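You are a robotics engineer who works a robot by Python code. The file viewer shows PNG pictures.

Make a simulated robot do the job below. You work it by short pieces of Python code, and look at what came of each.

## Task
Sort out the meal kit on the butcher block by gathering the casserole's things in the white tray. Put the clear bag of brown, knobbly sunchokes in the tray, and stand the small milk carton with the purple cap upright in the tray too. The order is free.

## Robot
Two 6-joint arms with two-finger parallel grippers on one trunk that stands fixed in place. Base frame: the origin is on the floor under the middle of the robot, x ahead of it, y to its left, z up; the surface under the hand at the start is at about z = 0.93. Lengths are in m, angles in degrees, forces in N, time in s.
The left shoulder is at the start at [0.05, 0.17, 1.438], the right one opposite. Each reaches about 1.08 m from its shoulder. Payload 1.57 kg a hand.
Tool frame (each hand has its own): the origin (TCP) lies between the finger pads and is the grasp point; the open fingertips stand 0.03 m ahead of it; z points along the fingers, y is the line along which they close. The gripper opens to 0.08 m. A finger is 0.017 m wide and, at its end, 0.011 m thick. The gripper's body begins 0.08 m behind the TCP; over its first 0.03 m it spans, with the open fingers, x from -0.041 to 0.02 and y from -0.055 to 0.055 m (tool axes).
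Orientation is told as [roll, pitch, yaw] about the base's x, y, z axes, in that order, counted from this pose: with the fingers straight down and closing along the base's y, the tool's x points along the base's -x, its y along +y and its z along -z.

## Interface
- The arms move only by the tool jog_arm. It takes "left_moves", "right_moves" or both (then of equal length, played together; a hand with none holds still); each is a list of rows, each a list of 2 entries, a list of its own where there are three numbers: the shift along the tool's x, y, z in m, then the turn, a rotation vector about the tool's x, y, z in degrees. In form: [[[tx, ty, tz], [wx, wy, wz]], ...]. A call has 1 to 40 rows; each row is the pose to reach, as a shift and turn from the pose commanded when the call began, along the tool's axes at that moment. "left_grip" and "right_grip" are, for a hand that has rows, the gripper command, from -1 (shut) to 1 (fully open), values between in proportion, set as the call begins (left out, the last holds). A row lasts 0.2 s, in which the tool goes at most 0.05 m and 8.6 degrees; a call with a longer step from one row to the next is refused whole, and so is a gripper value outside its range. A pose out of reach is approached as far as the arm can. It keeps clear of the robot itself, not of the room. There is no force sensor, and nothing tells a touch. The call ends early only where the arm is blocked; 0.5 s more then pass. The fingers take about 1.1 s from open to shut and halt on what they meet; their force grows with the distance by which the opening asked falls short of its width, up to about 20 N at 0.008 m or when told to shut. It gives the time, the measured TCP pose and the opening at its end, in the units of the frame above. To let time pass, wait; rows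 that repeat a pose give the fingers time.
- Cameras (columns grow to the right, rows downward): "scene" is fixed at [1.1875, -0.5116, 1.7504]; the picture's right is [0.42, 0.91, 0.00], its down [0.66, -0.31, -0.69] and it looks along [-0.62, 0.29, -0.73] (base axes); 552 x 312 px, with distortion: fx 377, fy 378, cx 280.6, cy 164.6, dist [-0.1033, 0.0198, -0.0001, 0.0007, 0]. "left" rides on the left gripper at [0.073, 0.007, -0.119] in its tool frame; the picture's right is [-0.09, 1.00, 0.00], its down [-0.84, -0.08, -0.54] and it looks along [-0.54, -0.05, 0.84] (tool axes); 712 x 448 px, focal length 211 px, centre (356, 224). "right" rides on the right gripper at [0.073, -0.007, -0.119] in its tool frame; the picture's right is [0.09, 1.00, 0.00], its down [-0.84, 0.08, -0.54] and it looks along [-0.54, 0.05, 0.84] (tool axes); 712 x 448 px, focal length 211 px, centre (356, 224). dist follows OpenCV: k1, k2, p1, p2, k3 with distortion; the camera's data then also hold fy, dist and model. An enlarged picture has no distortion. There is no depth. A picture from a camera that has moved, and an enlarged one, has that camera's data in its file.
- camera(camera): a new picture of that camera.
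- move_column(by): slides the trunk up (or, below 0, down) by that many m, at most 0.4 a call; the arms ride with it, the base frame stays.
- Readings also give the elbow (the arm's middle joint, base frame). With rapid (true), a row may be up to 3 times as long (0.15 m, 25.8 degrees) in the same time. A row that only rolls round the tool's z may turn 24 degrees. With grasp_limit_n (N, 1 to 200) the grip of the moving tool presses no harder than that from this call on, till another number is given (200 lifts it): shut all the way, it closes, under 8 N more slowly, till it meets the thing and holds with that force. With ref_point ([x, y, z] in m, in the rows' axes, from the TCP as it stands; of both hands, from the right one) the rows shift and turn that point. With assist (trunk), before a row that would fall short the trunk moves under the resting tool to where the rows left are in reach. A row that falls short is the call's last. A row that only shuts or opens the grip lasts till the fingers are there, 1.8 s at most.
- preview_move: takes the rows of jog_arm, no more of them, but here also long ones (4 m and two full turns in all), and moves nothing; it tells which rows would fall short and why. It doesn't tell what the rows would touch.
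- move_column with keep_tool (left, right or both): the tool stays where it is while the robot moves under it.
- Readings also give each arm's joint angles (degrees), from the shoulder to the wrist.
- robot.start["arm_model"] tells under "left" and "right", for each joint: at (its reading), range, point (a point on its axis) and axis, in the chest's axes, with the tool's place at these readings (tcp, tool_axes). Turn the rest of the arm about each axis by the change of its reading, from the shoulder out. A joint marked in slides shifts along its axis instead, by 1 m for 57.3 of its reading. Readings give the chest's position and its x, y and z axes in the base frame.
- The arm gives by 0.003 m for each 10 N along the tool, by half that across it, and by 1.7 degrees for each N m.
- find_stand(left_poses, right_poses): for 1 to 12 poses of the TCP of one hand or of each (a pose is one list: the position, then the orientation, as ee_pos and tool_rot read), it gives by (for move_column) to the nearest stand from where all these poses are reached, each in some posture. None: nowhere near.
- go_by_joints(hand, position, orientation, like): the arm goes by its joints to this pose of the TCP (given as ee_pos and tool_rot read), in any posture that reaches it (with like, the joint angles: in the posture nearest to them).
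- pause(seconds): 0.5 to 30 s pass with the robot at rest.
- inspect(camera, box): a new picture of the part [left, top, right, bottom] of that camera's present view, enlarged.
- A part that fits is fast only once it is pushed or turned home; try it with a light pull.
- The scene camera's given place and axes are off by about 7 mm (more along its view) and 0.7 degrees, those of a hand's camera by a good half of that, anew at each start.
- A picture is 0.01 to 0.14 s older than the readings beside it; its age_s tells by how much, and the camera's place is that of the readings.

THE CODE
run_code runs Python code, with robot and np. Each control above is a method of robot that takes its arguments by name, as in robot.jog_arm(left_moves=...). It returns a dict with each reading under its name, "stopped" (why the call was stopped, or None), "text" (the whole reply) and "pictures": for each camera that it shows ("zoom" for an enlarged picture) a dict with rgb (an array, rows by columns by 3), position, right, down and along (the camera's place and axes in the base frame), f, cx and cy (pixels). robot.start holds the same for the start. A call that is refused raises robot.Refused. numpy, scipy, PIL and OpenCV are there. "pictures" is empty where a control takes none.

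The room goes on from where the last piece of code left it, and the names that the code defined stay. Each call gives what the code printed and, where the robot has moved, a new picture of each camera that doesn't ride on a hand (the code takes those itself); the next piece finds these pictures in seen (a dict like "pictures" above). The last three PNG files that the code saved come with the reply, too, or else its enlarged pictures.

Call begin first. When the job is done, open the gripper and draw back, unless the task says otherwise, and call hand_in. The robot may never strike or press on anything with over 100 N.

Request:
begin()

```text
The code runs in /workdir/runs/start0.
t: 0.0
left_ee_pos: [0.7924, 0.169, 1.2167]
left_tool_rot: [0.0, 0.0, 0.0]
left_grip_width: 0.08
left_joint angles: [0.0, 0.0, 8.8, 10.8, 0.0, -90.0, 0.0]
left_elbow: [0.6943, 0.168, 1.4376]
right_ee_pos: [0.4224, -0.441, 1.2171]
right_tool_rot: [0.0, -0.1, 0.0]
right_grip_width: 0.0801
right_joint angles: [36.1, 0.0, 1.7, 1.7, 0.0, -90.0, -36.1]
right_elbow: [0.3393, -0.3849, 1.4363]
trunk travel left (down, up): [-0.943, 0.027]
chest position: [0.0004, -0.0014, 1.4382]
chest axes: [[1.0, -0.0004, -0.0004], [0.0004, 1.0, 0.0004], [0.0004, -0.0004, 1.0]]
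at 0 s; pictures: scene
```

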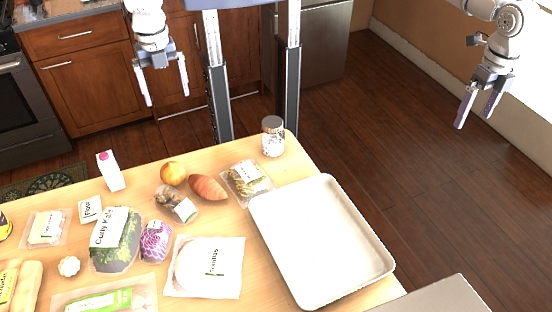

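```python
import numpy as np, cv2
from PIL import Image
print({k:v for k,v in robot.start.items() if k not in('pictures',)})
def save(p,name,s=1):
    im=Image.fromarray(p['rgb'])
    if s!=1: im=im.resize((int(im.width*s),int(im.height*s)),Image.LANCZOS)
    im.save(name)
r=robot.inspect(camera='scene',box=[80,120,300,270]); save(r['pictures']['zoom'],'a.png'); print({k:v for k,v in r['pictures']['zoom'].items() if k!='rgb'},r['pictures']['zoom']['rgb'].shape)
r=robot.camera(camera='left'); save(r['pictures']['left'],'l.png',1.5)
r=robot.camera(camera='right'); save(r['pictures']['right'],'r.png',1.5)
print({k:v for k,v in r['pictures']['right'].items() if k!='rgb'})
```

```text
{'stopped': None, 'text': 't: 0.0\nleft_ee_pos: [0.7924, 0.169, 1.2167]\nleft_tool_rot: [0.0, 0.0, 0.0]\nleft_grip_width: 0.08\nleft_joint angles: [0.0, 0.0, 8.8, 10.8, 0.0, -90.0, 0.0]\nleft_elbow: [0.6943, 0.168, 1.4376]\nright_ee_pos: [0.4224, -0.441, 1.2171]\nright_tool_rot: [0.0, -0.1, 0.0]\nright_grip_width: 0.0801\nright_joint angles: [36.1, 0.0, 1.7, 1.7, 0.0, -90.0, -36.1]\nright_elbow: [0.3393, -0.3849, 1.4363]\ntrunk travel left (down, up): [-0.943, 0.027]\nchest position: [0.0004, -0.0014, 1.4382]\nchest axes: [[1.0, -0.0004, -0.0004], [0.0004, 1.0, 0.0004], [0.0004, -0.0004, 1.0]]', 't': 0.0, 'left_ee_pos': [0.7924, 0.169, 1.2167], 'left_tool_rot': [0.0, 0.0, 0.0], 'left_grip_width': 0.08, 'left_joint angles': [0.0, 0.0, 8.8, 10.8, 0.0, -90.0, 0.0], 'left_elbow': [0.6943, 0.168, 1.4376], 'right_ee_pos': [0.4224, -0.441, 1.2171], 'right_tool_rot': [0.0, -0.1, 0.0], 'right_grip_width': 0.0801, 'right_joint angles': [36.1, 0.0, 1.7, 1.7, 0.0, -90.0, -36.1], 'right_elbow': [0.3393, -0.3849, 1.4363], 'trunk travel left (down, up)': [-0.943, 0.027], 'chest position': [0.0004, -0.0014, 1.4382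], 'chest axes': [[1.0, -0.0004, -0.0004], [0.0004, 1.0, 0.0004], [0.0004, -0.0004, 1.0]], 'arm_model': {'left': {'at': [0.0, 0.0, 8.84, 10.79, 0.0, -90.0, 0.0], 'range': [[-107.0, 107.0], [0.0, 0.0], [0.0, 14.0], [0.0, 14.0], [-164.0, 164.0], [-115.0, 115.0], [-172.0, 172.0]], 'point': [[0.0494, 0.1705, -0.1094], [0.0494, 0.1705, 0.0006], [0.4837, 0.1705, 0.0008], [0.6919, 0.1705, 0.0009], [0.6919, 0.1705, 0.0009], [0.7919, 0.1705, 0.001], [0.7919, 0.1705, -0.064]], 'axis': [[-0.0004, 0.0004, 1.0], [0.0, 0.0, 0.0], [1.0, 0.0, 0.0005], [1.0, 0.0, 0.0005], [-1.0, 0.0, -0.0005], [0.0, -1.0, 0.0003], [-0.0004, 0.0003, 1.0]], 'slides': [False, False, True, True, False, False, False], 'tcp': [0.792, 0.1705, -0.219], 'tool_axes': [[-1.0, 0.0, -0.0004], [0.0, 1.0, -0.0003], [0.0004, -0.0003, -1.0]]}, 'right': {'at': [36.07, 0.0, 1.72, 1.72, 0.0, -90.0, -36.07], 'range': [[-107.0, 107.0], [0.0, 0.0], [0.0, 14.0], [0.0, 14.0], [-164.0, 164.0], [-115.0, 115.0], [-172.0, 172.0]], 'point': [[0.0494, -0.1695, -0.1092], [0.0494, -0.1695, 0.0008], [0.2999, -0.352, 0.0009], [0.3403, -0.3814, 0.001], [0.3403, -0.3814, 0.001], [0.4211, -0.4403, 0.001], [0.4211, -0.4403, -0.064]], 'axis': [[0.0004, -0.0004, -1.0], [0.0, 0.0, 0.0], [0.8083, -0.5888, 0.0006], [0.8083, -0.5888, 0.0006], [0.8083, -0.5888, 0.0006], [-0.5888, -0.8083, 0.0001], [0.0004, -0.0004, -1.0]], 'slides': [False, False, True, True, False, False, False], 'tcp': [0.4212, -0.4404, -0.219], 'tool_axes': [[-1.0, 0.0001, -0.0004], [0.0001, 1.0, -0.0004], [0.0004, -0.0004, -1.0]]}}}
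{'position': array([ 1.1875, -0.5116,  1.7504]), 'right': array([0.42  , 0.9075, 0.    ]), 'down': array([ 0.6609, -0.3059, -0.6853]), 'along': array([-0.6219,  0.2878, -0.7283]), 'f': 764.1, 'cx': 467.6, 'cy': 93.0, 'age_s': 0.04} (315, 552, 3)
{'position': array([ 0.3495, -0.4476,  1.3363]), 'right': array([-9.250e-02,  9.957e-01,  1.000e-04]), 'down': array([0.8368, 0.0777, 0.5419]), 'along': array([ 0.5395,  0.0502, -0.8404]), 'f': 210.9, 'cx': 356.0, 'cy': 224.0, 'age_s': 0.045}
at 0 s; pictures: a.png, l.png, r.png
```

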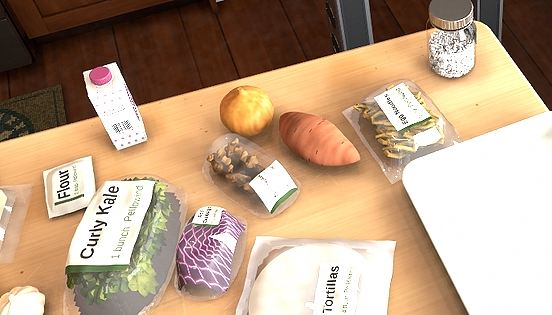

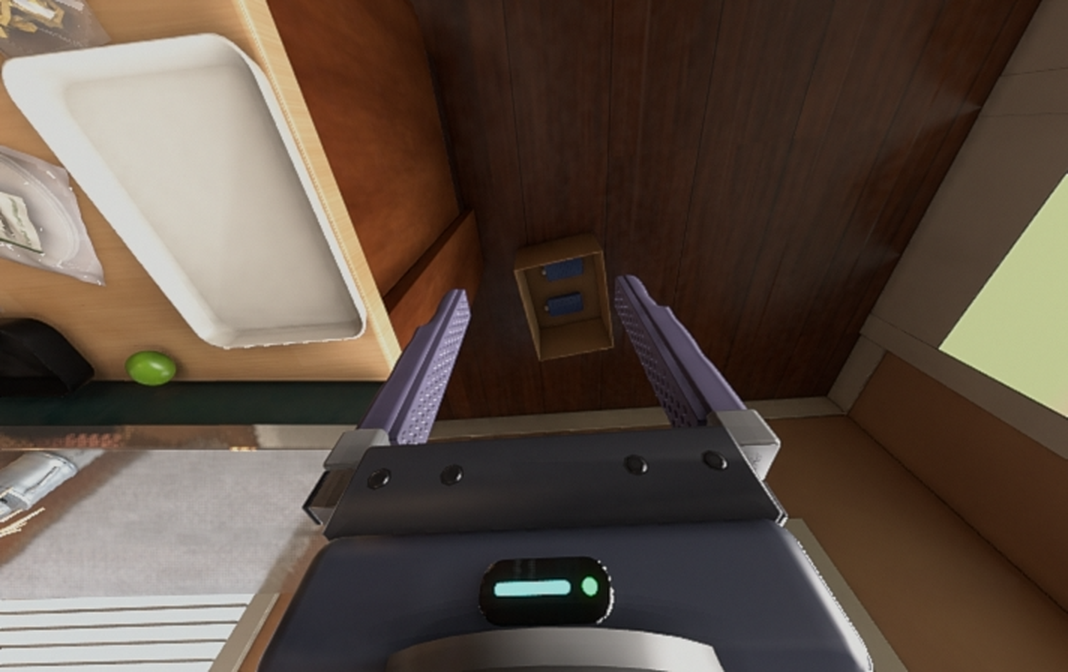

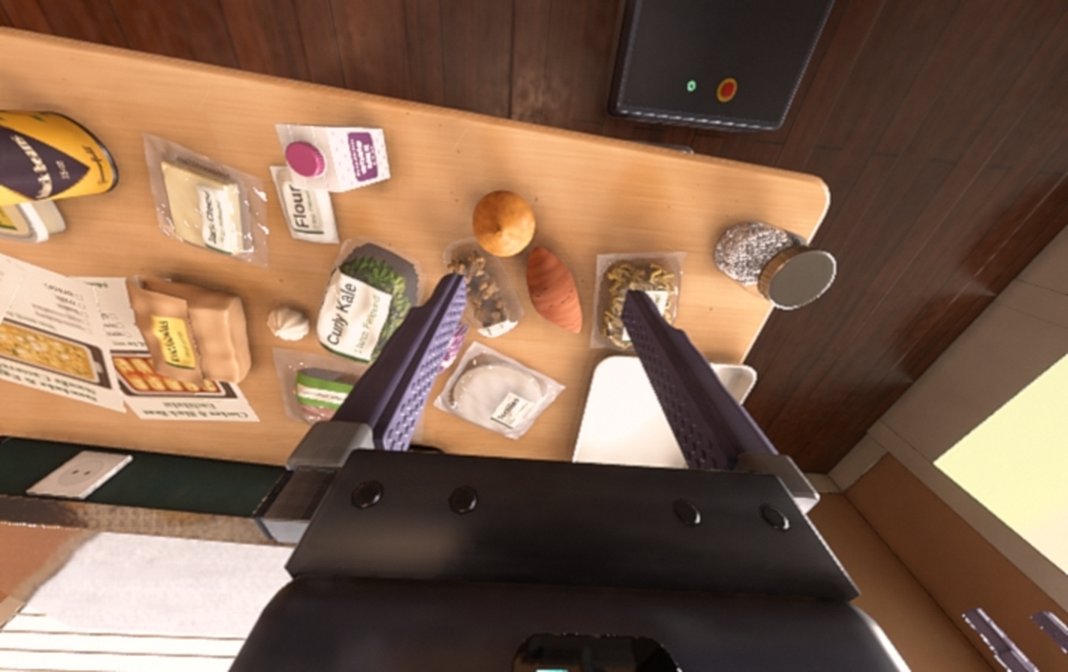

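```python
from scipy.spatial.transform import Rotation as Rot
np.set_printoptions(precision=4,suppress=True)
def ray(p,u,v):
    if 'dist' in p and p['dist'] is not None:
        K=np.array([[p['f'],0,p['cx']],[0,p.get('fy',p['f']),p['cy']],[0,0,1]])
        x,y=cv2.undistortPoints(np.array([[[u,v]]],float),K,np.array(p['dist'],float))[0,0]
    else: x,y=(u-p['cx'])/p['f'],(v-p['cy'])/p['f']
    d=np.array(p['along'])+x*np.array(p['right'])+y*np.array(p['down'])
    return np.array(p['position']),d/np.linalg.norm(d)
def onz(p,u,v,z):
    o,d=ray(p,u,v); return o+d*(z-o[2])/d[2]
def tri(*obs):
    A=np.zeros((3,3));b=np.zeros(3);rs=[]
    for p,u,v in obs:
        o,d=ray(p,u,v);M=np.eye(3)-np.outer(d,d);A+=M;b+=M@o;rs.append((o,M))
    X=np.linalg.solve(A,b)
    return X,[round(float(np.linalg.norm(M@(X-o))),4) for o,M in rs]
def proj(p,X):
    d=np.array(X)-p['position'];z=d@p['along'];x=d@p['right']/z;y=d@p['down']/z
    if 'dist' in p and p['dist'] is not None:
        k1,k2,p1,p2,k3=p['dist'];r2=x*x+y*y;k=1+k1*r2+k2*r2*r2
        x,y=x*k+2*p1*x*y+p2*(r2+2*x*x),y*k+p1*(r2+2*y*y)+2*p2*x*y
    return np.array([p['cx']+p['f']*x,p['cy']+p.get('fy',p['f'])*y])
S0=robot.camera(camera='scene')['pictures']['scene']
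R0=robot.camera(camera='right')['pictures']['right']
L0=robot.camera(camera='left')['pictures']['left']
print({k:v for k,v in S0.items() if k!='rgb'})
print('cap',tri((S0,104,156.5),(R0,305/1.5,159/1.5)))
print('onion',tri((S0,173,173),(R0,504/1.5,223/1.5)))
print('garlic',tri((S0,69,266),(R0,288/1.5,323/1.5)))
print('jarlid',tri((S0,272.5,122),(R0,803/1.5,278/1.5)))
for n,u,v in [('tray',248,203),('tray',328,173),('tray',397,267),('tray',304,311)]:
    print(n,onz(S0,u,v,.96))
z1=robot.inspect(camera='scene',box=[80,135,150,205])['pictures']['zoom']; save(z1,'a.png')
z2=robot.inspect(camera='scene',box=[135,150,240,240])['pictures']['zoom']; save(z2,'b.png')
z3=robot.inspect(camera='right',box=[160,60,420,260])['pictures']['zoom']; save(z3,'c.png')
```

```text
{'position': array([ 1.1875, -0.5116,  1.7504]), 'right': array([0.42  , 0.9075, 0.    ]), 'down': array([ 0.6609, -0.3059, -0.6853]), 'along': array([-0.6219,  0.2878, -0.7283]), 'f': 377.0, 'cx': 280.6, 'cy': 164.6, 'fy': 378.0, 'dist': array([-0.1033,  0.0198, -0.0001,  0.0007,  0.    ]), 'model': 'radial', 'age_s': 0.04}
cap (array([ 0.3809, -0.6375,  1.0548]), [0.0125, 0.0125])
onion (array([ 0.4347, -0.4819,  0.9802]), [0.0095, 0.0095])
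garlic (array([ 0.6051, -0.784 ,  0.9551]), [0.0121, 0.0121])
jarlid (array([ 0.4396, -0.1901,  1.061 ]), [0.0008, 0.0008])
tray [ 0.6021 -0.3353  0.96  ]
tray [ 0.5983 -0.0914  0.96  ]
tray [ 0.9222 -0.0907  0.96  ]
tray [ 0.9219 -0.3338  0.96  ]
at 0 s; pictures: a.png, b.png, c.png
```

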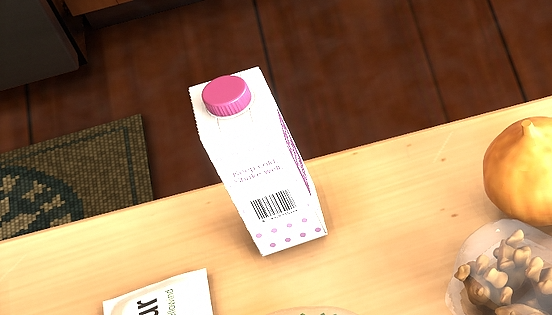

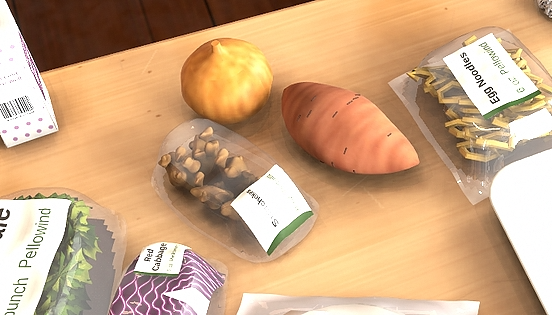

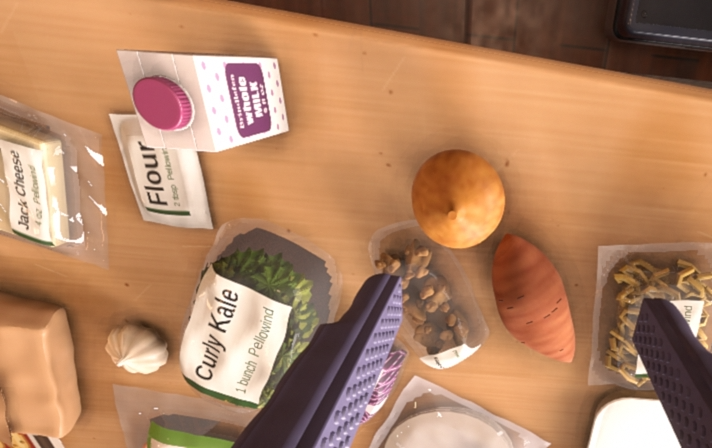

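```python
RH=np.diag([-1.,1,-1])
def RM(rpy): return Rot.from_euler('xyz',rpy,degrees=True).as_matrix()@RH
def RPY(R): return Rot.from_matrix(R@RH.T).as_euler('xyz',degrees=True)
last=robot.pause(seconds=0.5)
def show(r):
    print('t',r['t'],'R',r['right_ee_pos'],r['right_tool_rot'],'w',r['right_grip_width'],'J',r['right_joint angles'],'L',r['left_ee_pos'],'chest',r['chest position'],'stopped',r['stopped'])
def rows_to(pos,rpy,step=0.03,astep=6,hand='right',n=None):
    p0=np.array(last[hand+'_ee_pos']);Ra=RM(last[hand+'_tool_rot'])
    d=Ra.T@(np.array(pos)-p0); w=Rot.from_matrix(Ra.T@RM(rpy)).as_rotvec(degrees=True)
    if n is None: n=int(max(1,np.ceil(np.linalg.norm(d)/step),np.ceil(np.linalg.norm(w)/astep)))
    return [[(d*(i/n)).tolist(),(w*(i/n)).tolist()] for i in range(1,n+1)]
def go(pos,rpy,step=0.03,astep=6,**kw):
    global last
    rows=rows_to(pos,rpy,step,astep)
    last=robot.jog_arm(right_moves=rows,**kw); show(last); return last
def col(by,**kw):
    global last
    last=robot.move_column(by=by,**kw); show(last); return last
views=[]
def snap(name=None,s=1.5):
    p=robot.camera(camera='right')['pictures']['right']; p['tcp']=np.array(last['right_ee_pos']); p['rpy']=list(last['right_tool_rot'])
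    views.append(p)
    if name: save(p,name,s)
    return p
snap()
print(robot.preview_move(right_moves=rows_to([0.45,-0.62,1.217],[0,0,0]))['text'])
print(robot.preview_move(right_moves=rows_to([0.45,-0.62,1.0],[0,0,0]))['text'])
go([0.45,-0.62,1.217],[0,0,0]); snap('a.png')
go([0.55,-0.52,1.217],[0,0,0]); snap('b.png')
print(last['text'])
```

```text
every row is in reach
right hand would fall short: row 1, 2, 3, 4, 5, 6, 7, 8, 9, 10 (row 1: the arm can't take that pose from this posture; short by 0.028 m and 0.0 degrees; no clear posture reaches the last pose from here; with assist the robot looks for a place from which the rows are in reach)
t 2.8 R [0.4506, -0.62, 1.2168] [0.1, 0.0, 0.0] w 0.0801 J [48.3, 0.0, 5.8, 5.8, 0.0, -90.0, -48.3] L [0.7928, 0.1702, 1.2173] chest [0.0005, -0.0019, 1.4382] stopped None
t 4.4 R [0.5486, -0.52, 1.2173] [0.0, 0.0, 0.0] w 0.0801 J [35.0, 0.0, 6.0, 6.0, -0.1, -90.1, -35.0] L [0.7929, 0.1704, 1.2173] chest [0.0006, -0.0017, 1.4382] stopped None
t: 4.4
left_ee_pos: [0.7929, 0.1704, 1.2173]
left_tool_rot: [0.1, 0.1, 0.0]
left_grip_width: 0.08
left_joint angles: [0.0, 0.0, 8.8, 10.8, 0.0, -90.0, 0.0]
left_elbow: [0.6901, 0.169, 1.4383]
right_ee_pos: [0.5486, -0.52, 1.2173]
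right_tool_rot: [0.0, 0.0, 0.0]
right_grip_width: 0.0801
right_joint angles: [35.0, 0.0, 6.0, 6.0, -0.1, -90.1, -35.0]
right_elbow: [0.4676, -0.4628, 1.4379]
right joints allow a turn about the tool's z of: [200.0, -130.0]
trunk travel left (down, up): [-0.943, 0.027]
chest position: [0.0006, -0.0017, 1.4382]
chest axes: [[1.0, 0.0, -0.0005], [0.0, 1.0, 0.0006], [0.0005, -0.0006, 1.0]]
at 4 s; pictures: scene, a.png, b.png
```

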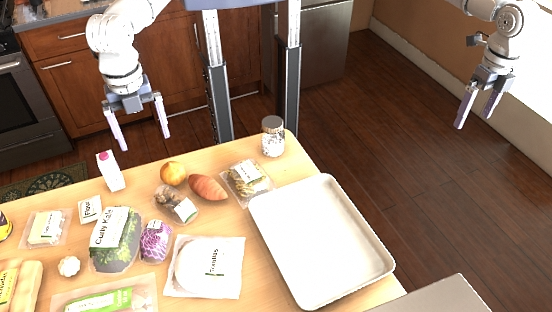

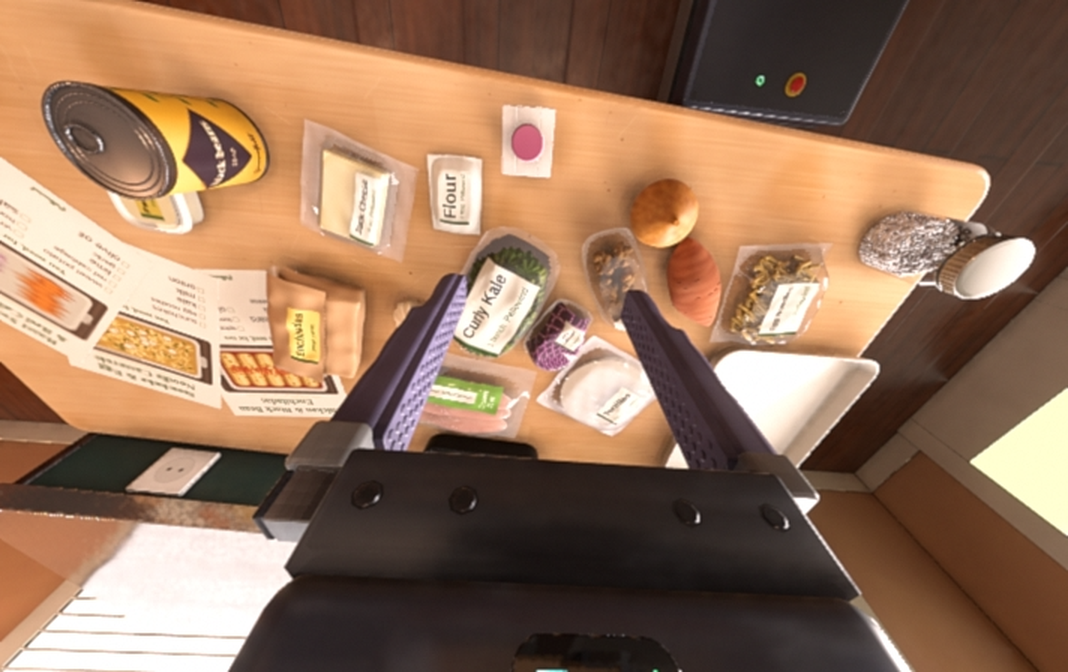

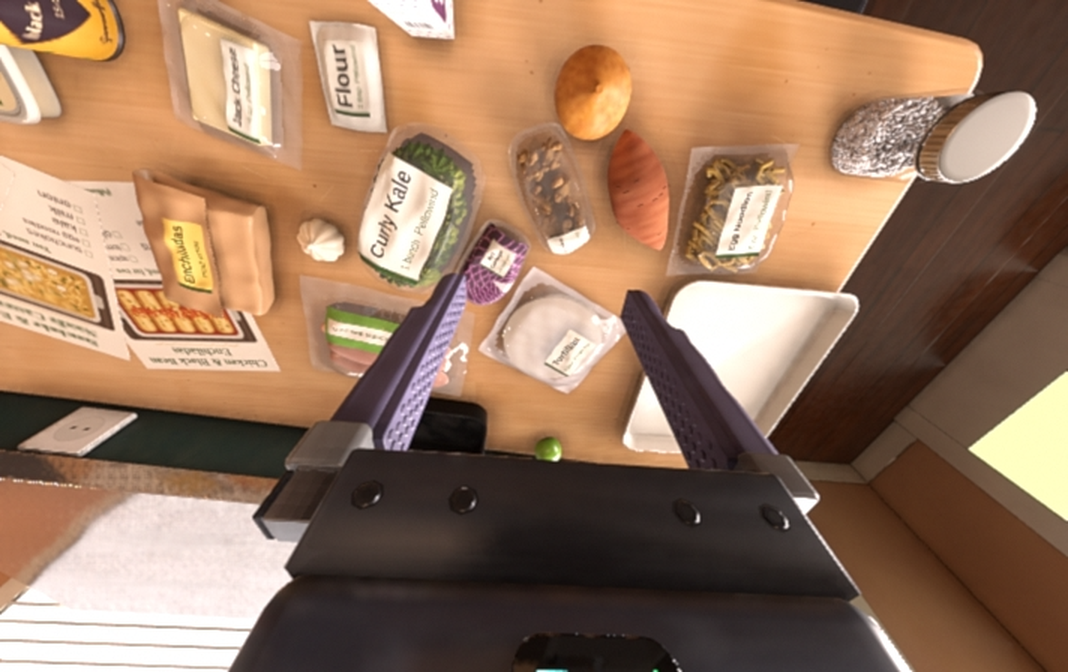

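```python
go([0.52,-0.52,1.217],[0,0,45]); snap('a.png')
go([0.50,-0.58,1.217],[0,0,90]); snap('b.png')
go([0.48,-0.52,1.217],[0,0,20]); snap()
go([0.48,-0.52,1.217],[0,0,-40]); snap('c.png')
```

```text
t 6.3 R [0.5227, -0.5196, 1.2167] [0.0, -0.2, 45.3] w 0.0801 J [36.6, 0.0, 5.3, 5.3, 0.2, -90.0, -81.9] L [0.7928, 0.1705, 1.2173] chest [0.0006, -0.0016, 1.4382] stopped None
t 8.4 R [0.4982, -0.5797, 1.2167] [0.4, 0.2, 89.5] w 0.0801 J [42.4, 0.0, 5.9, 5.9, -0.3, -90.2, -131.9] L [0.7928, 0.1704, 1.2173] chest [0.0006, -0.0017, 1.4382] stopped None
t 11.3 R [0.4791, -0.5207, 1.2174] [-0.1, -0.2, 20.1] w 0.0801 J [39.2, 0.0, 4.4, 4.4, 0.1, -89.8, -59.3] L [0.7928, 0.1704, 1.2173] chest [0.0005, -0.0016, 1.4382] stopped None
t 13.9 R [0.4806, -0.5201, 1.2166] [0.0, 0.2, -39.6] w 0.0801 J [39.1, 0.0, 4.4, 4.4, 0.0, -90.1, 0.6] L [0.7928, 0.1705, 1.2173] chest [0.0006, -0.0016, 1.4382] stopped None
at 14 s; pictures: scene, a.png, b.png, c.png
```

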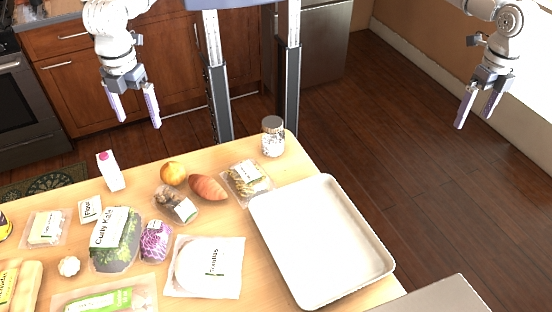

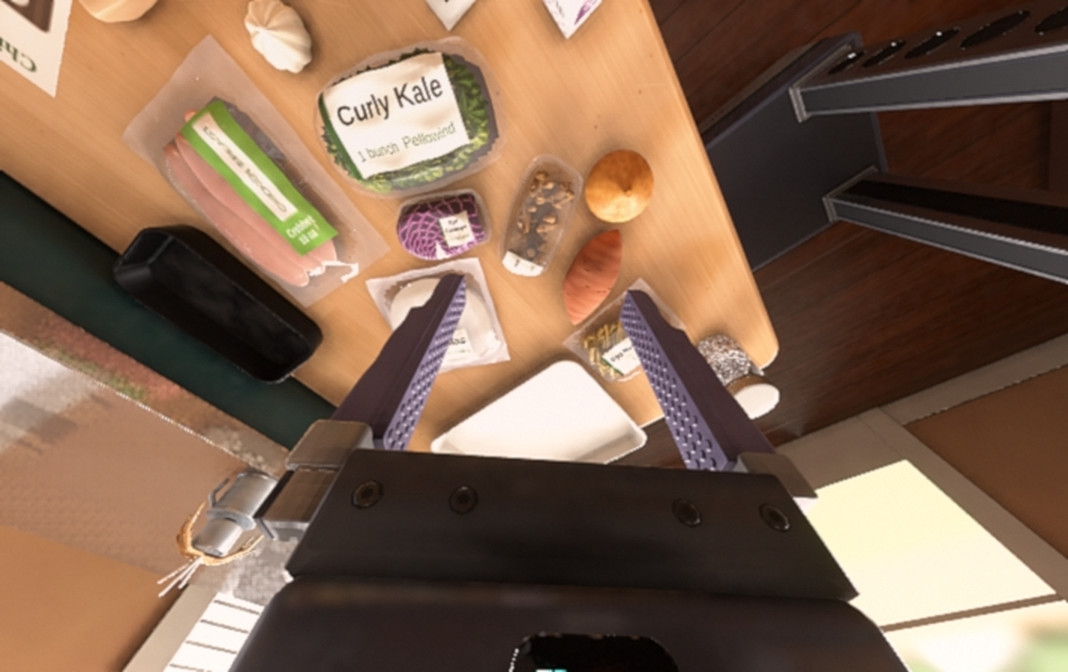

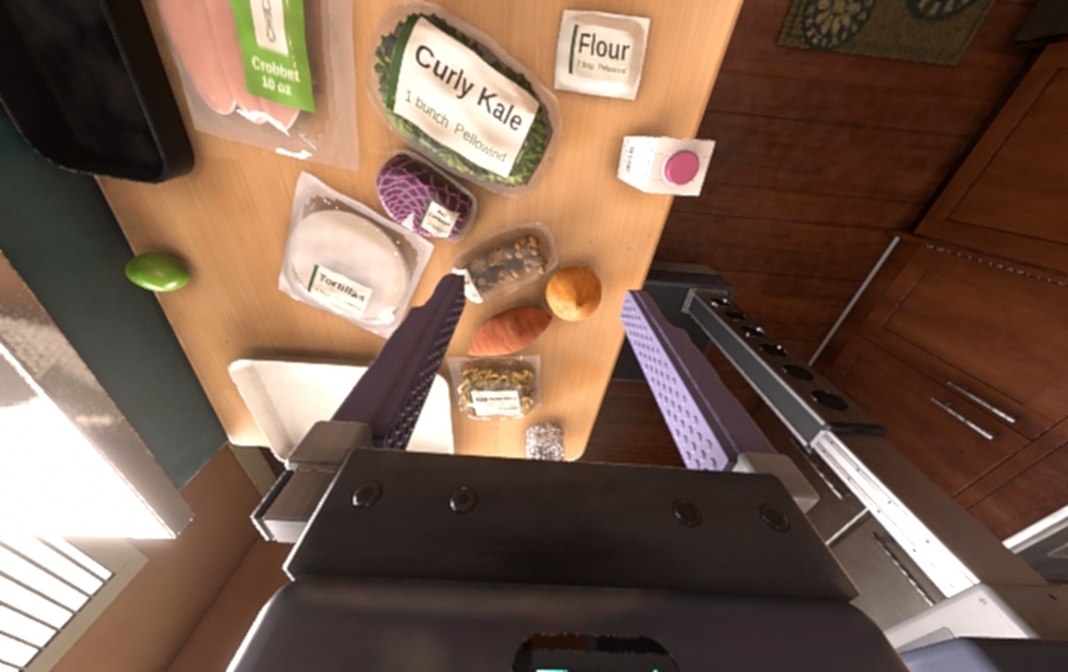

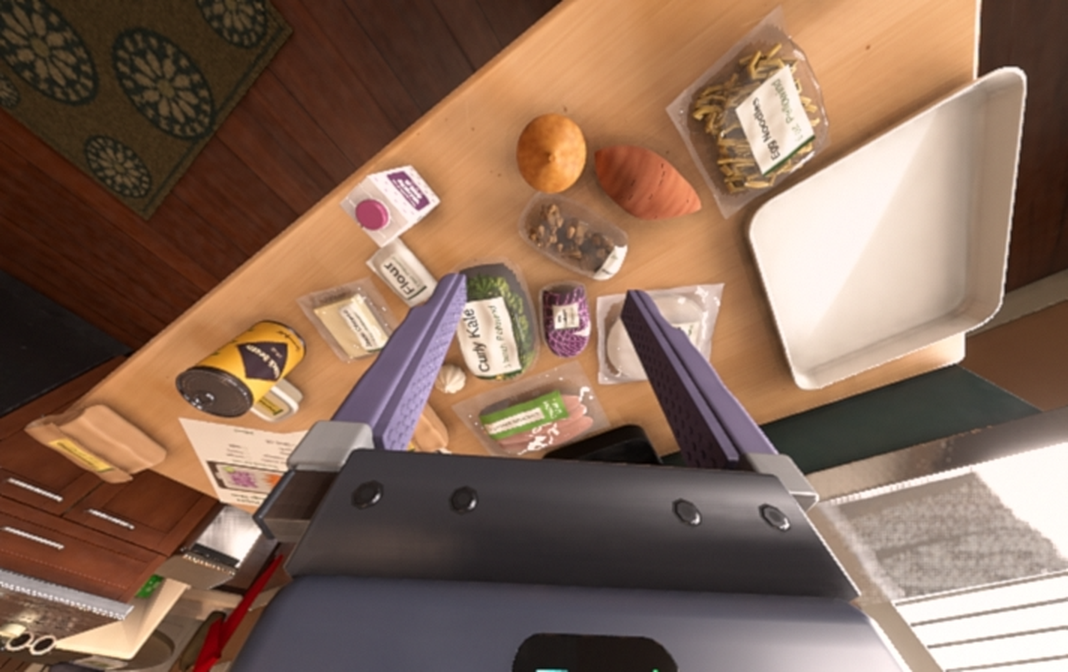

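```python
from scipy.optimize import least_squares
def gripmask():
    m=np.ones((448,712),np.uint8)*255
    poly=np.array([[160,448],[190,378],[160,345],[190,278],[220,270],[295,175],[318,178],[312,225],[282,296],[450,305],[410,215],[412,186],[435,188],[525,295],[552,330],[580,395],[600,448]],np.int32)
    cv2.fillPoly(m,[poly],0); return cv2.erode(m,np.ones((9,9),np.uint8))
GM=gripmask()
def ortho(p,z,x0,x1,y0,y1,res,mask=False):
    xs=np.arange(x0,x1,res);ys=np.arange(y0,y1,res)
    X,Y=np.meshgrid(xs,ys,indexing='ij')  # rows x, cols y
    D=np.stack([X,Y,np.full_like(X,z)],-1)-p['position']
    zz=D@p['along'];zz=np.where(zz>1e-3,zz,1e-3)
    u=(p['cx']+p['f']*(D@p['right'])/zz).astype(np.float32);v=(p['cy']+p['f']*(D@p['down'])/zz).astype(np.float32)
    im=cv2.remap(p['rgb'],u,v,cv2.INTER_CUBIC)
    if mask: return im,cv2.remap(GM,u,v,cv2.INTER_NEAREST)
    return im
sift=cv2.SIFT_create(contrastThreshold=0.02)
x0,x1,y0,y1,res=0.3,0.95,-1.05,-0.05,0.001
F=[]
for p in views:
    im,m=ortho(p,0.945,x0,x1,y0,y1,res,True)
    k,d=sift.detectAndCompute(cv2.cvtColor(im,cv2.COLOR_RGB2GRAY),cv2.erode(m,np.ones((9,9),np.uint8)))
    W=np.array([[x0+q.pt[1]*res,y0+q.pt[0]*res,0.945] for q in k])
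    F.append((W,np.array([proj(p,w) for w in W]),d))
M=[]
bf=cv2.BFMatcher()
for i in range(len(views)):
  for j in range(i+1,len(views)):
    c=0
    for a,b in bf.knnMatch(F[i][2],F[j][2],k=2):
        if a.distance<0.7*b.distance and np.linalg.norm(F[i][0][a.queryIdx]-F[j][0][a.trainIdx])<0.05:
            M.append((i,j,*F[i][1][a.queryIdx],*F[j][1][a.trainIdx]));c+=1
    print(i,j,c,end=' | ')
M=np.array(M)
def cor(p,c):
    q=dict(p);A=np.stack([p['right'],p['down'],p['along']],1)
    B=A@Rot.from_rotvec(c[:3]).as_matrix()
    q['position']=p['position']+A@c[3:6];q['right'],q['down'],q['along']=B.T
    return q
def mres(c,M,ret=False):
    V=[cor(p,c) for p in views]
    O=np.array([p['position'] for p in V]);A=np.array([np.stack([p['right'],p['down'],p['along']],1) for p in V])
    i=M[:,0].astype(int);j=M[:,1].astype(int);f=views[0]['f']
    def dd(i,uv):
        d=np.einsum('nab,nb->na',A[i],np.c_[(uv-[356,224])/f,np.ones(len(uv))]);return d/np.linalg.norm(d,axis=1)[:,None]
    d1=dd(i,M[:,2:4]);d2=dd(j,M[:,4:6]);n=np.cross(d1,d2);nn=np.linalg.norm(n,axis=1);b=O[j]-O[i]
    e=(b*n).sum(1)/nn
    if ret:
        t=(np.cross(b,d2)*n).sum(1)/nn**2
        return e,O[i]+d1*t[:,None],nn
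    return e
f=lambda c:np.r_[mres(c,M)/0.001,c[:3]/np.radians(0.4),c[3:]/0.004]
s=least_squares(f,np.zeros(6),loss='soft_l1',x_scale=0.01);C=s.x
print('\n',np.degrees(C[:3]),C[3:],np.median(abs(mres(np.zeros(6),M))),np.median(abs(mres(C,M))))
print(np.sqrt(np.diag(np.linalg.inv(s.jac.T@s.jac))))
e,P,nn=mres(C,M,True);ok=(abs(e)<0.001)&(nn>0.25)
print(np.histogram(P[ok,2],bins=np.arange(0.9,1.02,0.005)))
```

```text
0 1 126 | 0 2 155 | 0 3 26 | 0 4 25 | 0 5 162 | 0 6 101 | 1 2 176 | 1 3 62 | 1 4 100 | 1 5 181 | 1 6 65 | 2 3 217 | 2 4 131 | 2 5 367 | 2 6 173 | 3 4 190 | 3 5 162 | 3 6 68 | 4 5 99 | 4 6 37 | 5 6 113 | 
 [ 0.2283 -0.7831  0.1161] [-0.0012 -0.0294  0.0503] 0.0025767649165219925 0.0009296914116481081
[0.0006 0.0005 0.0004 0.0002 0.0057 0.0086]
(array([15, 23, 14, 13, 34, 40, 95, 37,  0,  0,  0,  0,  0,  0,  0,  0,  0,
        1,  0,  0,  0,  0,  0]), array([0.9  , 0.905, 0.91 , 0.915, 0.92 , 0.925, 0.93 , 0.935, 0.94 ,
       0.945, 0.95 , 0.955, 0.96 , 0.965, 0.97 , 0.975, 0.98 , 0.985,
       0.99 , 0.995, 1.   , 1.005, 1.01 , 1.015]))
at 14 s; pictures: none, as the robot has not moved
```

```python
def mres2(V,M,ret=False):
    O=np.array([p['position'] for p in V]);A=np.array([np.stack([p['right'],p['down'],p['along']],1) for p in V])
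    i=M[:,0].astype(int);j=M[:,1].astype(int);f=views[0]['f']
    def dd(i,uv):
        d=np.einsum('nab,nb->na',A[i],np.c_[(uv-[356,224])/f,np.ones(len(uv))]);return d/np.linalg.norm(d,axis=1)[:,None]
    d1=dd(i,M[:,2:4]);d2=dd(j,M[:,4:6]);n=np.cross(d1,d2);nn=np.linalg.norm(n,axis=1);b=O[j]-O[i]
    e=(b*n).sum(1)/nn
    if ret:
        t=(np.cross(b,d2)*n).sum(1)/nn**2
        return e,O[i]+d1*t[:,None],nn
    return e
tz=np.array([0,-0.54,0.84]);NV=7
def VV(x): return [cor(views[k],x[:6]+x[6+6*k:12+6*k]) for k in range(NV)]
def f(x):
    d=x[6:].reshape(-1,6)
    e=mres2(VV(x),M)/0.0007
    e=np.sign(e)*np.sqrt(np.log1p(e**2))*0.5
    return np.r_[e,x[:3]/np.radians(0.4),x[3:6]/0.004,x[3:6]@tz/0.0002,(d[:,:3]/np.radians(0.1)).ravel(),(d[:,3:]/0.0005).ravel()]
s=least_squares(f,np.zeros(6+6*NV),x_scale=0.01);C=s.x[:6]
print(np.degrees(C[:3]),C[3:]);d=s.x[6:].reshape(-1,6);print(np.c_[np.degrees(d[:,:3]),d[:,3:]*1000])
V=VV(s.x)
e,P,nn=mres2(V,M,True);ok=(abs(e)<0.001)&(nn>0.25);print(np.median(abs(e)))
print(np.histogram(P[ok,2],bins=np.arange(0.9,1.02,0.005)))
print('cap',tri((V[0],305/1.5,159/1.5),(V[1],527/1.5,142/1.5),(V[4],682/1.5,167/1.5),(V[6],371/1.5,214/1.5)))
print('flour corner',tri((V[1],481/1.5,234/1.5),(V[2],387/1.5,132/1.5),(V[4],555/1.5,90/1.5),(V[0],338/1.5,243/1.5)))
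print('onion tip',tri((V[2],598/1.5,90/1.5),(V[3],629/1.5,190/1.5),(V[6],550/1.5,155/1.5)))
ims=[ortho(V[k],0.93,0.3,0.7,-0.72,-0.32,0.0008) for k in (0,1,2,3,4,6)]
Image.fromarray(np.vstack([np.hstack(ims[:3]),np.hstack(ims[3:])])).save('a.png')
```

```text
[ 0.2248 -0.3712  0.0687] [-0.0039  0.0025  0.0016]
[[ 0.0194 -0.024   0.0154 -0.5305 -0.0354  0.0882]
 [ 0.084  -0.0481 -0.021  -0.0296 -0.465  -0.0057]
 [ 0.0607  0.1165 -0.0084  0.5096  0.0095 -0.004 ]
 [-0.0358 -0.2006  0.0877 -0.2075  0.2186 -1.046 ]
 [-0.0149  0.082  -0.0218 -0.1972 -0.247   0.7662]
 [-0.036   0.0084 -0.0312  0.4635  0.4174 -0.1562]
 [-0.0634  0.0426 -0.0165 -0.0694  0.144   0.3793]]
0.00029689801139219717
(array([  0,   0,   0,   1,   0,   0,  32,  38, 126,  33,  13,  59,  11,
        14,  16,  41,  62,  97,  97,   1,   0,   0,   0]), array([0.9  , 0.905, 0.91 , 0.915, 0.92 , 0.925, 0.93 , 0.935, 0.94 ,
       0.945, 0.95 , 0.955, 0.96 , 0.965, 0.97 , 0.975, 0.98 , 0.985,
       0.99 , 0.995, 1.   , 1.005, 1.01 , 1.015]))
cap (array([ 0.3858, -0.6361,  1.0451]), [0.0005, 0.0004, 0.001, 0.0003])
flour corner (array([ 0.4893, -0.6876,  0.9405]), [0.0005, 0.0009, 0.0006, 0.0005])
onion tip (array([ 0.4407, -0.482 ,  0.9974]), [0.0019, 0.0015, 0.0004])
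at 14 s; pictures: a.png
```

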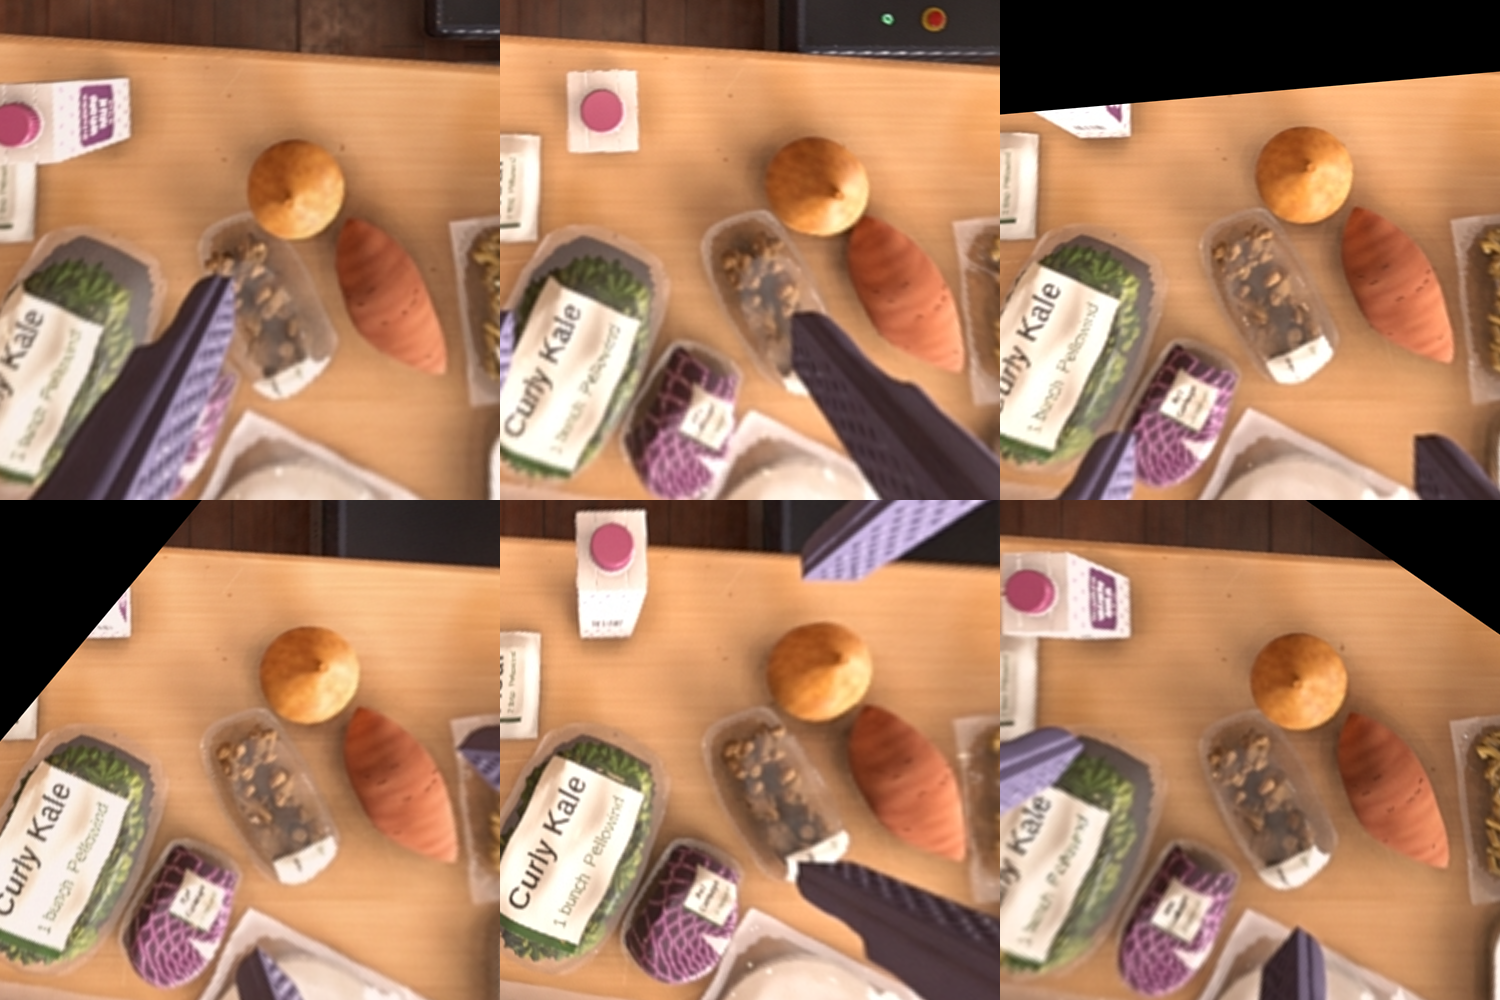

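```python
def snapc(name=None,s=1.5): return cor(snap(name,s),C)
go([0.53,-0.508,1.217],[0,0,25]); col(-0.10)
B1=snapc('a.png')
z=robot.inspect(camera='right',box=[256,120,456,300])['pictures']['zoom']; save(z,'b.png'); B1z=cor(z,C)
go([0.60,-0.475,1.117],[0,0,25]); B2=snapc('c.png')
```

```text
t 16.6 R [0.53, -0.5082, 1.2169] [0.0, -0.1, 24.6] w 0.0801 J [35.1, 0.0, 5.3, 5.3, 0.1, -90.0, -59.7] L [0.7929, 0.1705, 1.2172] chest [0.0006, -0.0016, 1.4382] stopped None
t 18.3 R [0.5297, -0.5068, 1.1156] [0.1, -0.1, 24.3] w 0.0801 J [35.2, 0.0, 5.3, 5.3, 0.1, -90.0, -59.6] L [0.792, 0.1678, 1.1177] chest [0.0003, -0.0002, 1.3374] stopped None
t 19.4 R [0.5998, -0.4757, 1.1161] [-0.3, 0.0, 25.4] w 0.0801 J [29.0, 0.0, 6.5, 6.5, -0.1, -89.7, -54.5] L [0.7923, 0.1677, 1.1174] chest [0.0007, -0.0002, 1.3373] stopped None
at 19 s; pictures: scene, a.png, b.png, c.png
```

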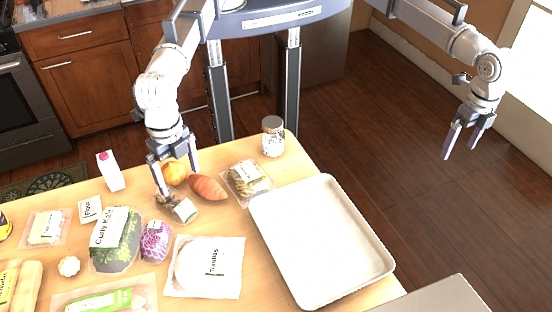

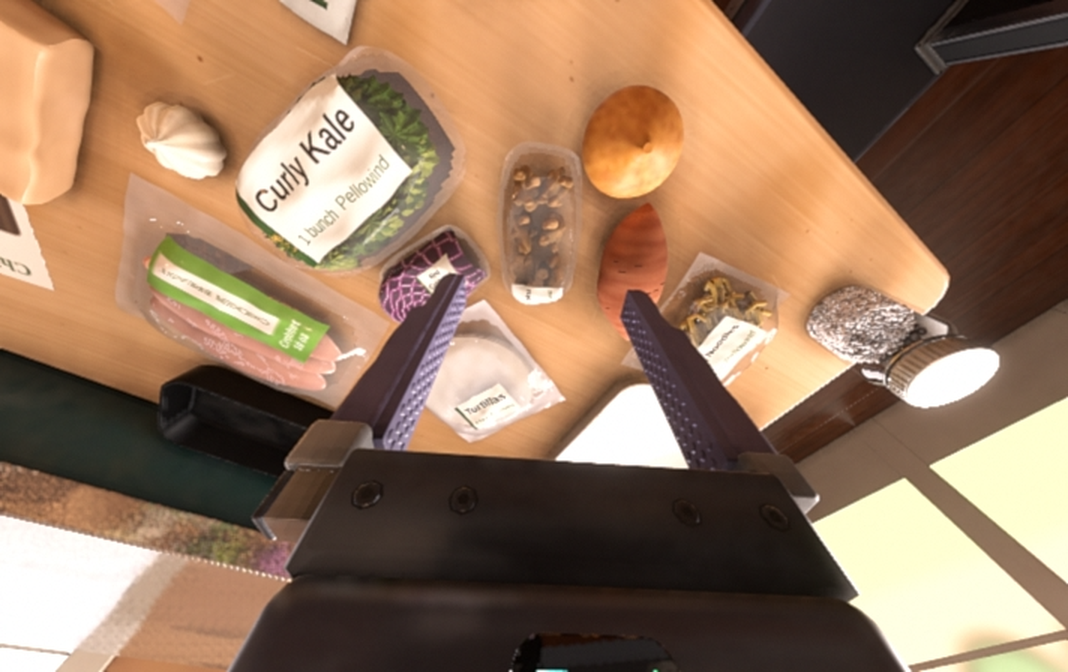

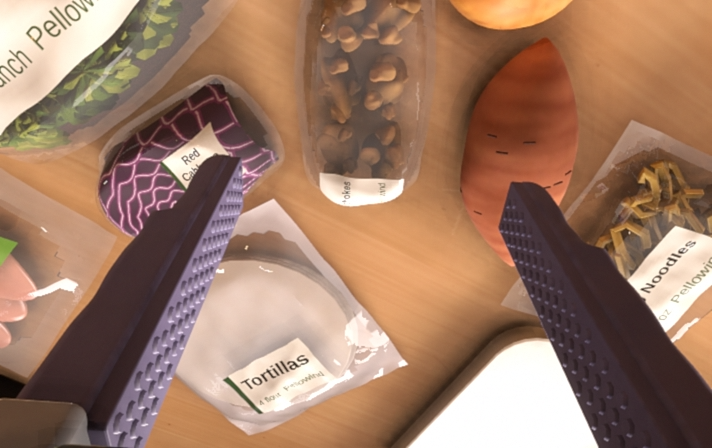

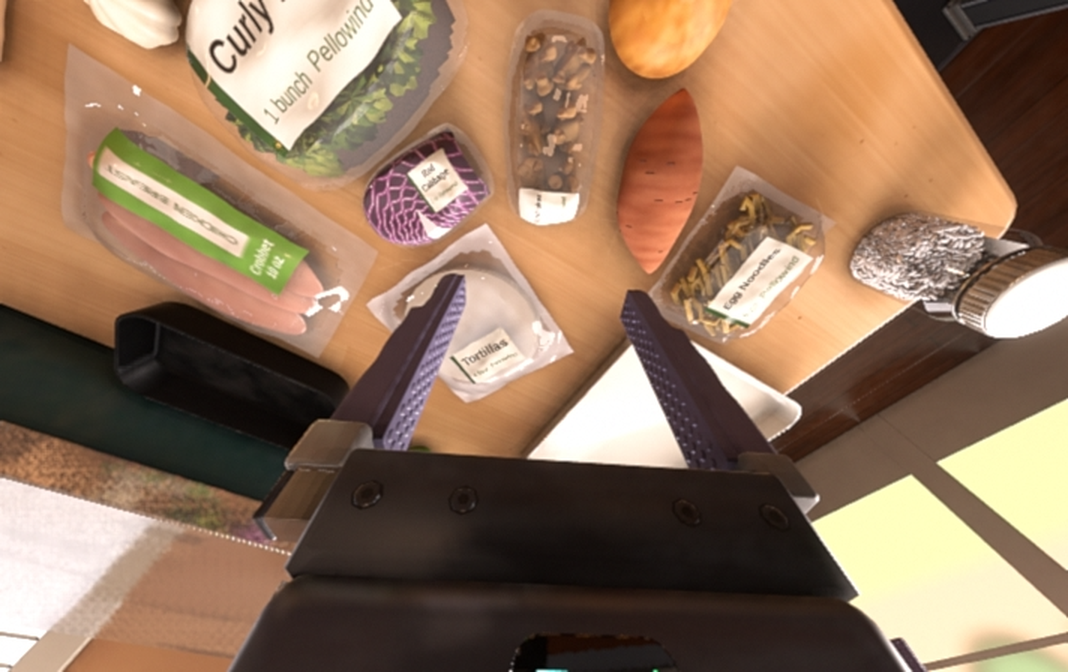

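```python
print(tri((B1,512/1.5,285/1.5),(B2,520/1.5,188/1.5),(V[6],615/1.5,244/1.5)))
print(tri((B1,562/1.5,289/1.5),(B2,580/1.5,194/1.5),(V[3],544/1.5,266/1.5)))
def grid(im,x0,y0,res,st=0.02):
    im=im.copy()
    for x in np.arange(np.ceil(x0/st)*st,x0+im.shape[0]*res,st):
        r=int(round((x-x0)/res));cv2.line(im,(0,r),(8,r),(0,0,255),1);cv2.putText(im,'%.2f'%x,(10,r+4),0,0.35,(0,0,255))
    for y in np.arange(np.ceil(y0/st)*st,y0+im.shape[1]*res,st):
        c=int(round((y-y0)/res));cv2.line(im,(c,0),(c,8),(0,0,255),1);cv2.putText(im,'%.2f'%y,(c-18,20),0,0.35,(0,0,255))
    return im
def foot(im,x0,y0,res,c,yaw,w=0.08):
    a=np.radians(yaw);ex=np.array([np.cos(a),np.sin(a)]);ey=np.array([-np.sin(a),np.cos(a)])
    for s in(-1,1):
        P=[np.array(c)+ex*i+ey*s*j for i,j in[(-.0085,w/2),(.0085,w/2),(.0085,w/2+.011),(-.0085,w/2+.011)]]
        cv2.polylines(im,[np.array([[(p[1]-y0)/res,(p[0]-x0)/res] for p in P]).round().astype(np.int32)],True,(0,255,0),1)
    cv2.circle(im,(int((c[1]-y0)/res),int((c[0]-x0)/res)),2,(0,255,0),-1)
    return im
ims=[foot(grid(ortho(p,0.952,0.42,0.64,-0.61,-0.41,0.0004),0.42,-0.61,0.0004),0.42,-0.61,0.0004,[0.531,-0.508],25) for p in (B1,B2,V[2],V[0],V[4],V[6])]
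Image.fromarray(np.vstack([np.hstack(ims[:3]),np.hstack(ims[3:])])).save('a.png')
z=robot.inspect(camera='scene',box=[145,175,210,230])['pictures']['zoom']; save(z,'b.png')
```

```text
(array([ 0.5839, -0.4926,  0.9332]), [0.0158, 0.0145, 0.0269])
(array([ 0.5563, -0.4698,  0.9825]), [0.0016, 0.0015, 0.0016])
at 19 s; pictures: a.png, b.png
```

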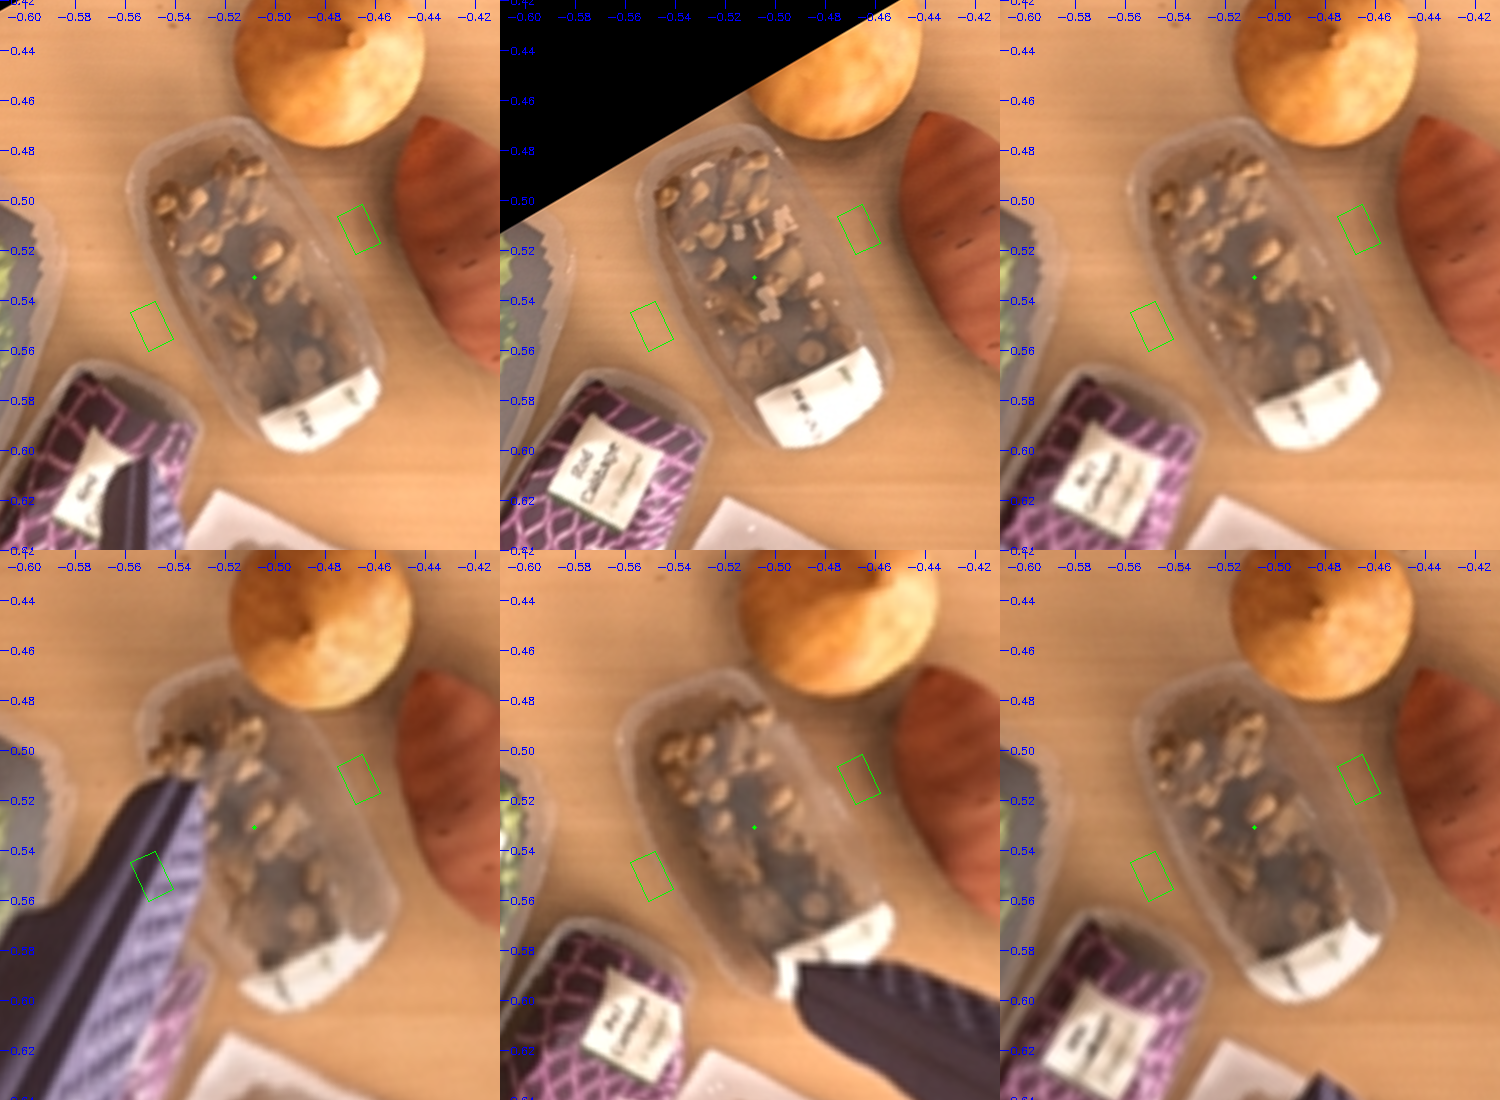

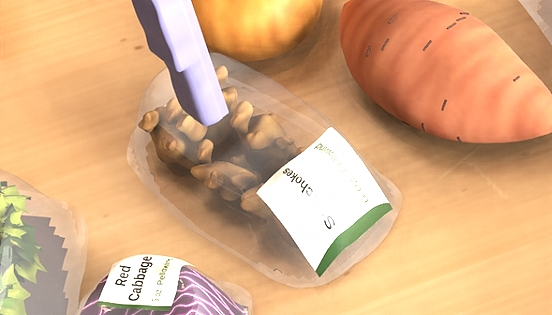

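```python
go([0.74,-0.22,1.117],[0,0,0]); T1=snapc('a.png')
go([0.76,-0.28,1.117],[0,0,60]); T2=snapc('b.png')
ims=[grid(ortho(p,0.97,0.54,0.98,-0.40,-0.02,0.0008),0.54,-0.40,0.0008,0.04) for p in (T1,T2,V[6])]
Image.fromarray(np.hstack(ims)).save('c.png')
```

```text
t 22.0 R [0.7382, -0.2183, 1.1174] [-0.1, 0.2, 0.0] w 0.0801 J [3.9, 0.0, 8.3, 8.3, -0.3, -90.1, -3.8] L [0.7931, 0.1697, 1.1166] chest [0.0007, 0.0001, 1.3376] stopped None
t 24.6 R [0.7617, -0.2807, 1.1177] [0.1, -0.3, 59.9] w 0.0801 J [8.9, 0.0, 9.2, 9.2, 0.3, -90.0, -68.9] L [0.7934, 0.1699, 1.1168] chest [0.0017, -0.001, 1.3381] stopped None
at 25 s; pictures: scene, a.png, b.png, c.png
```

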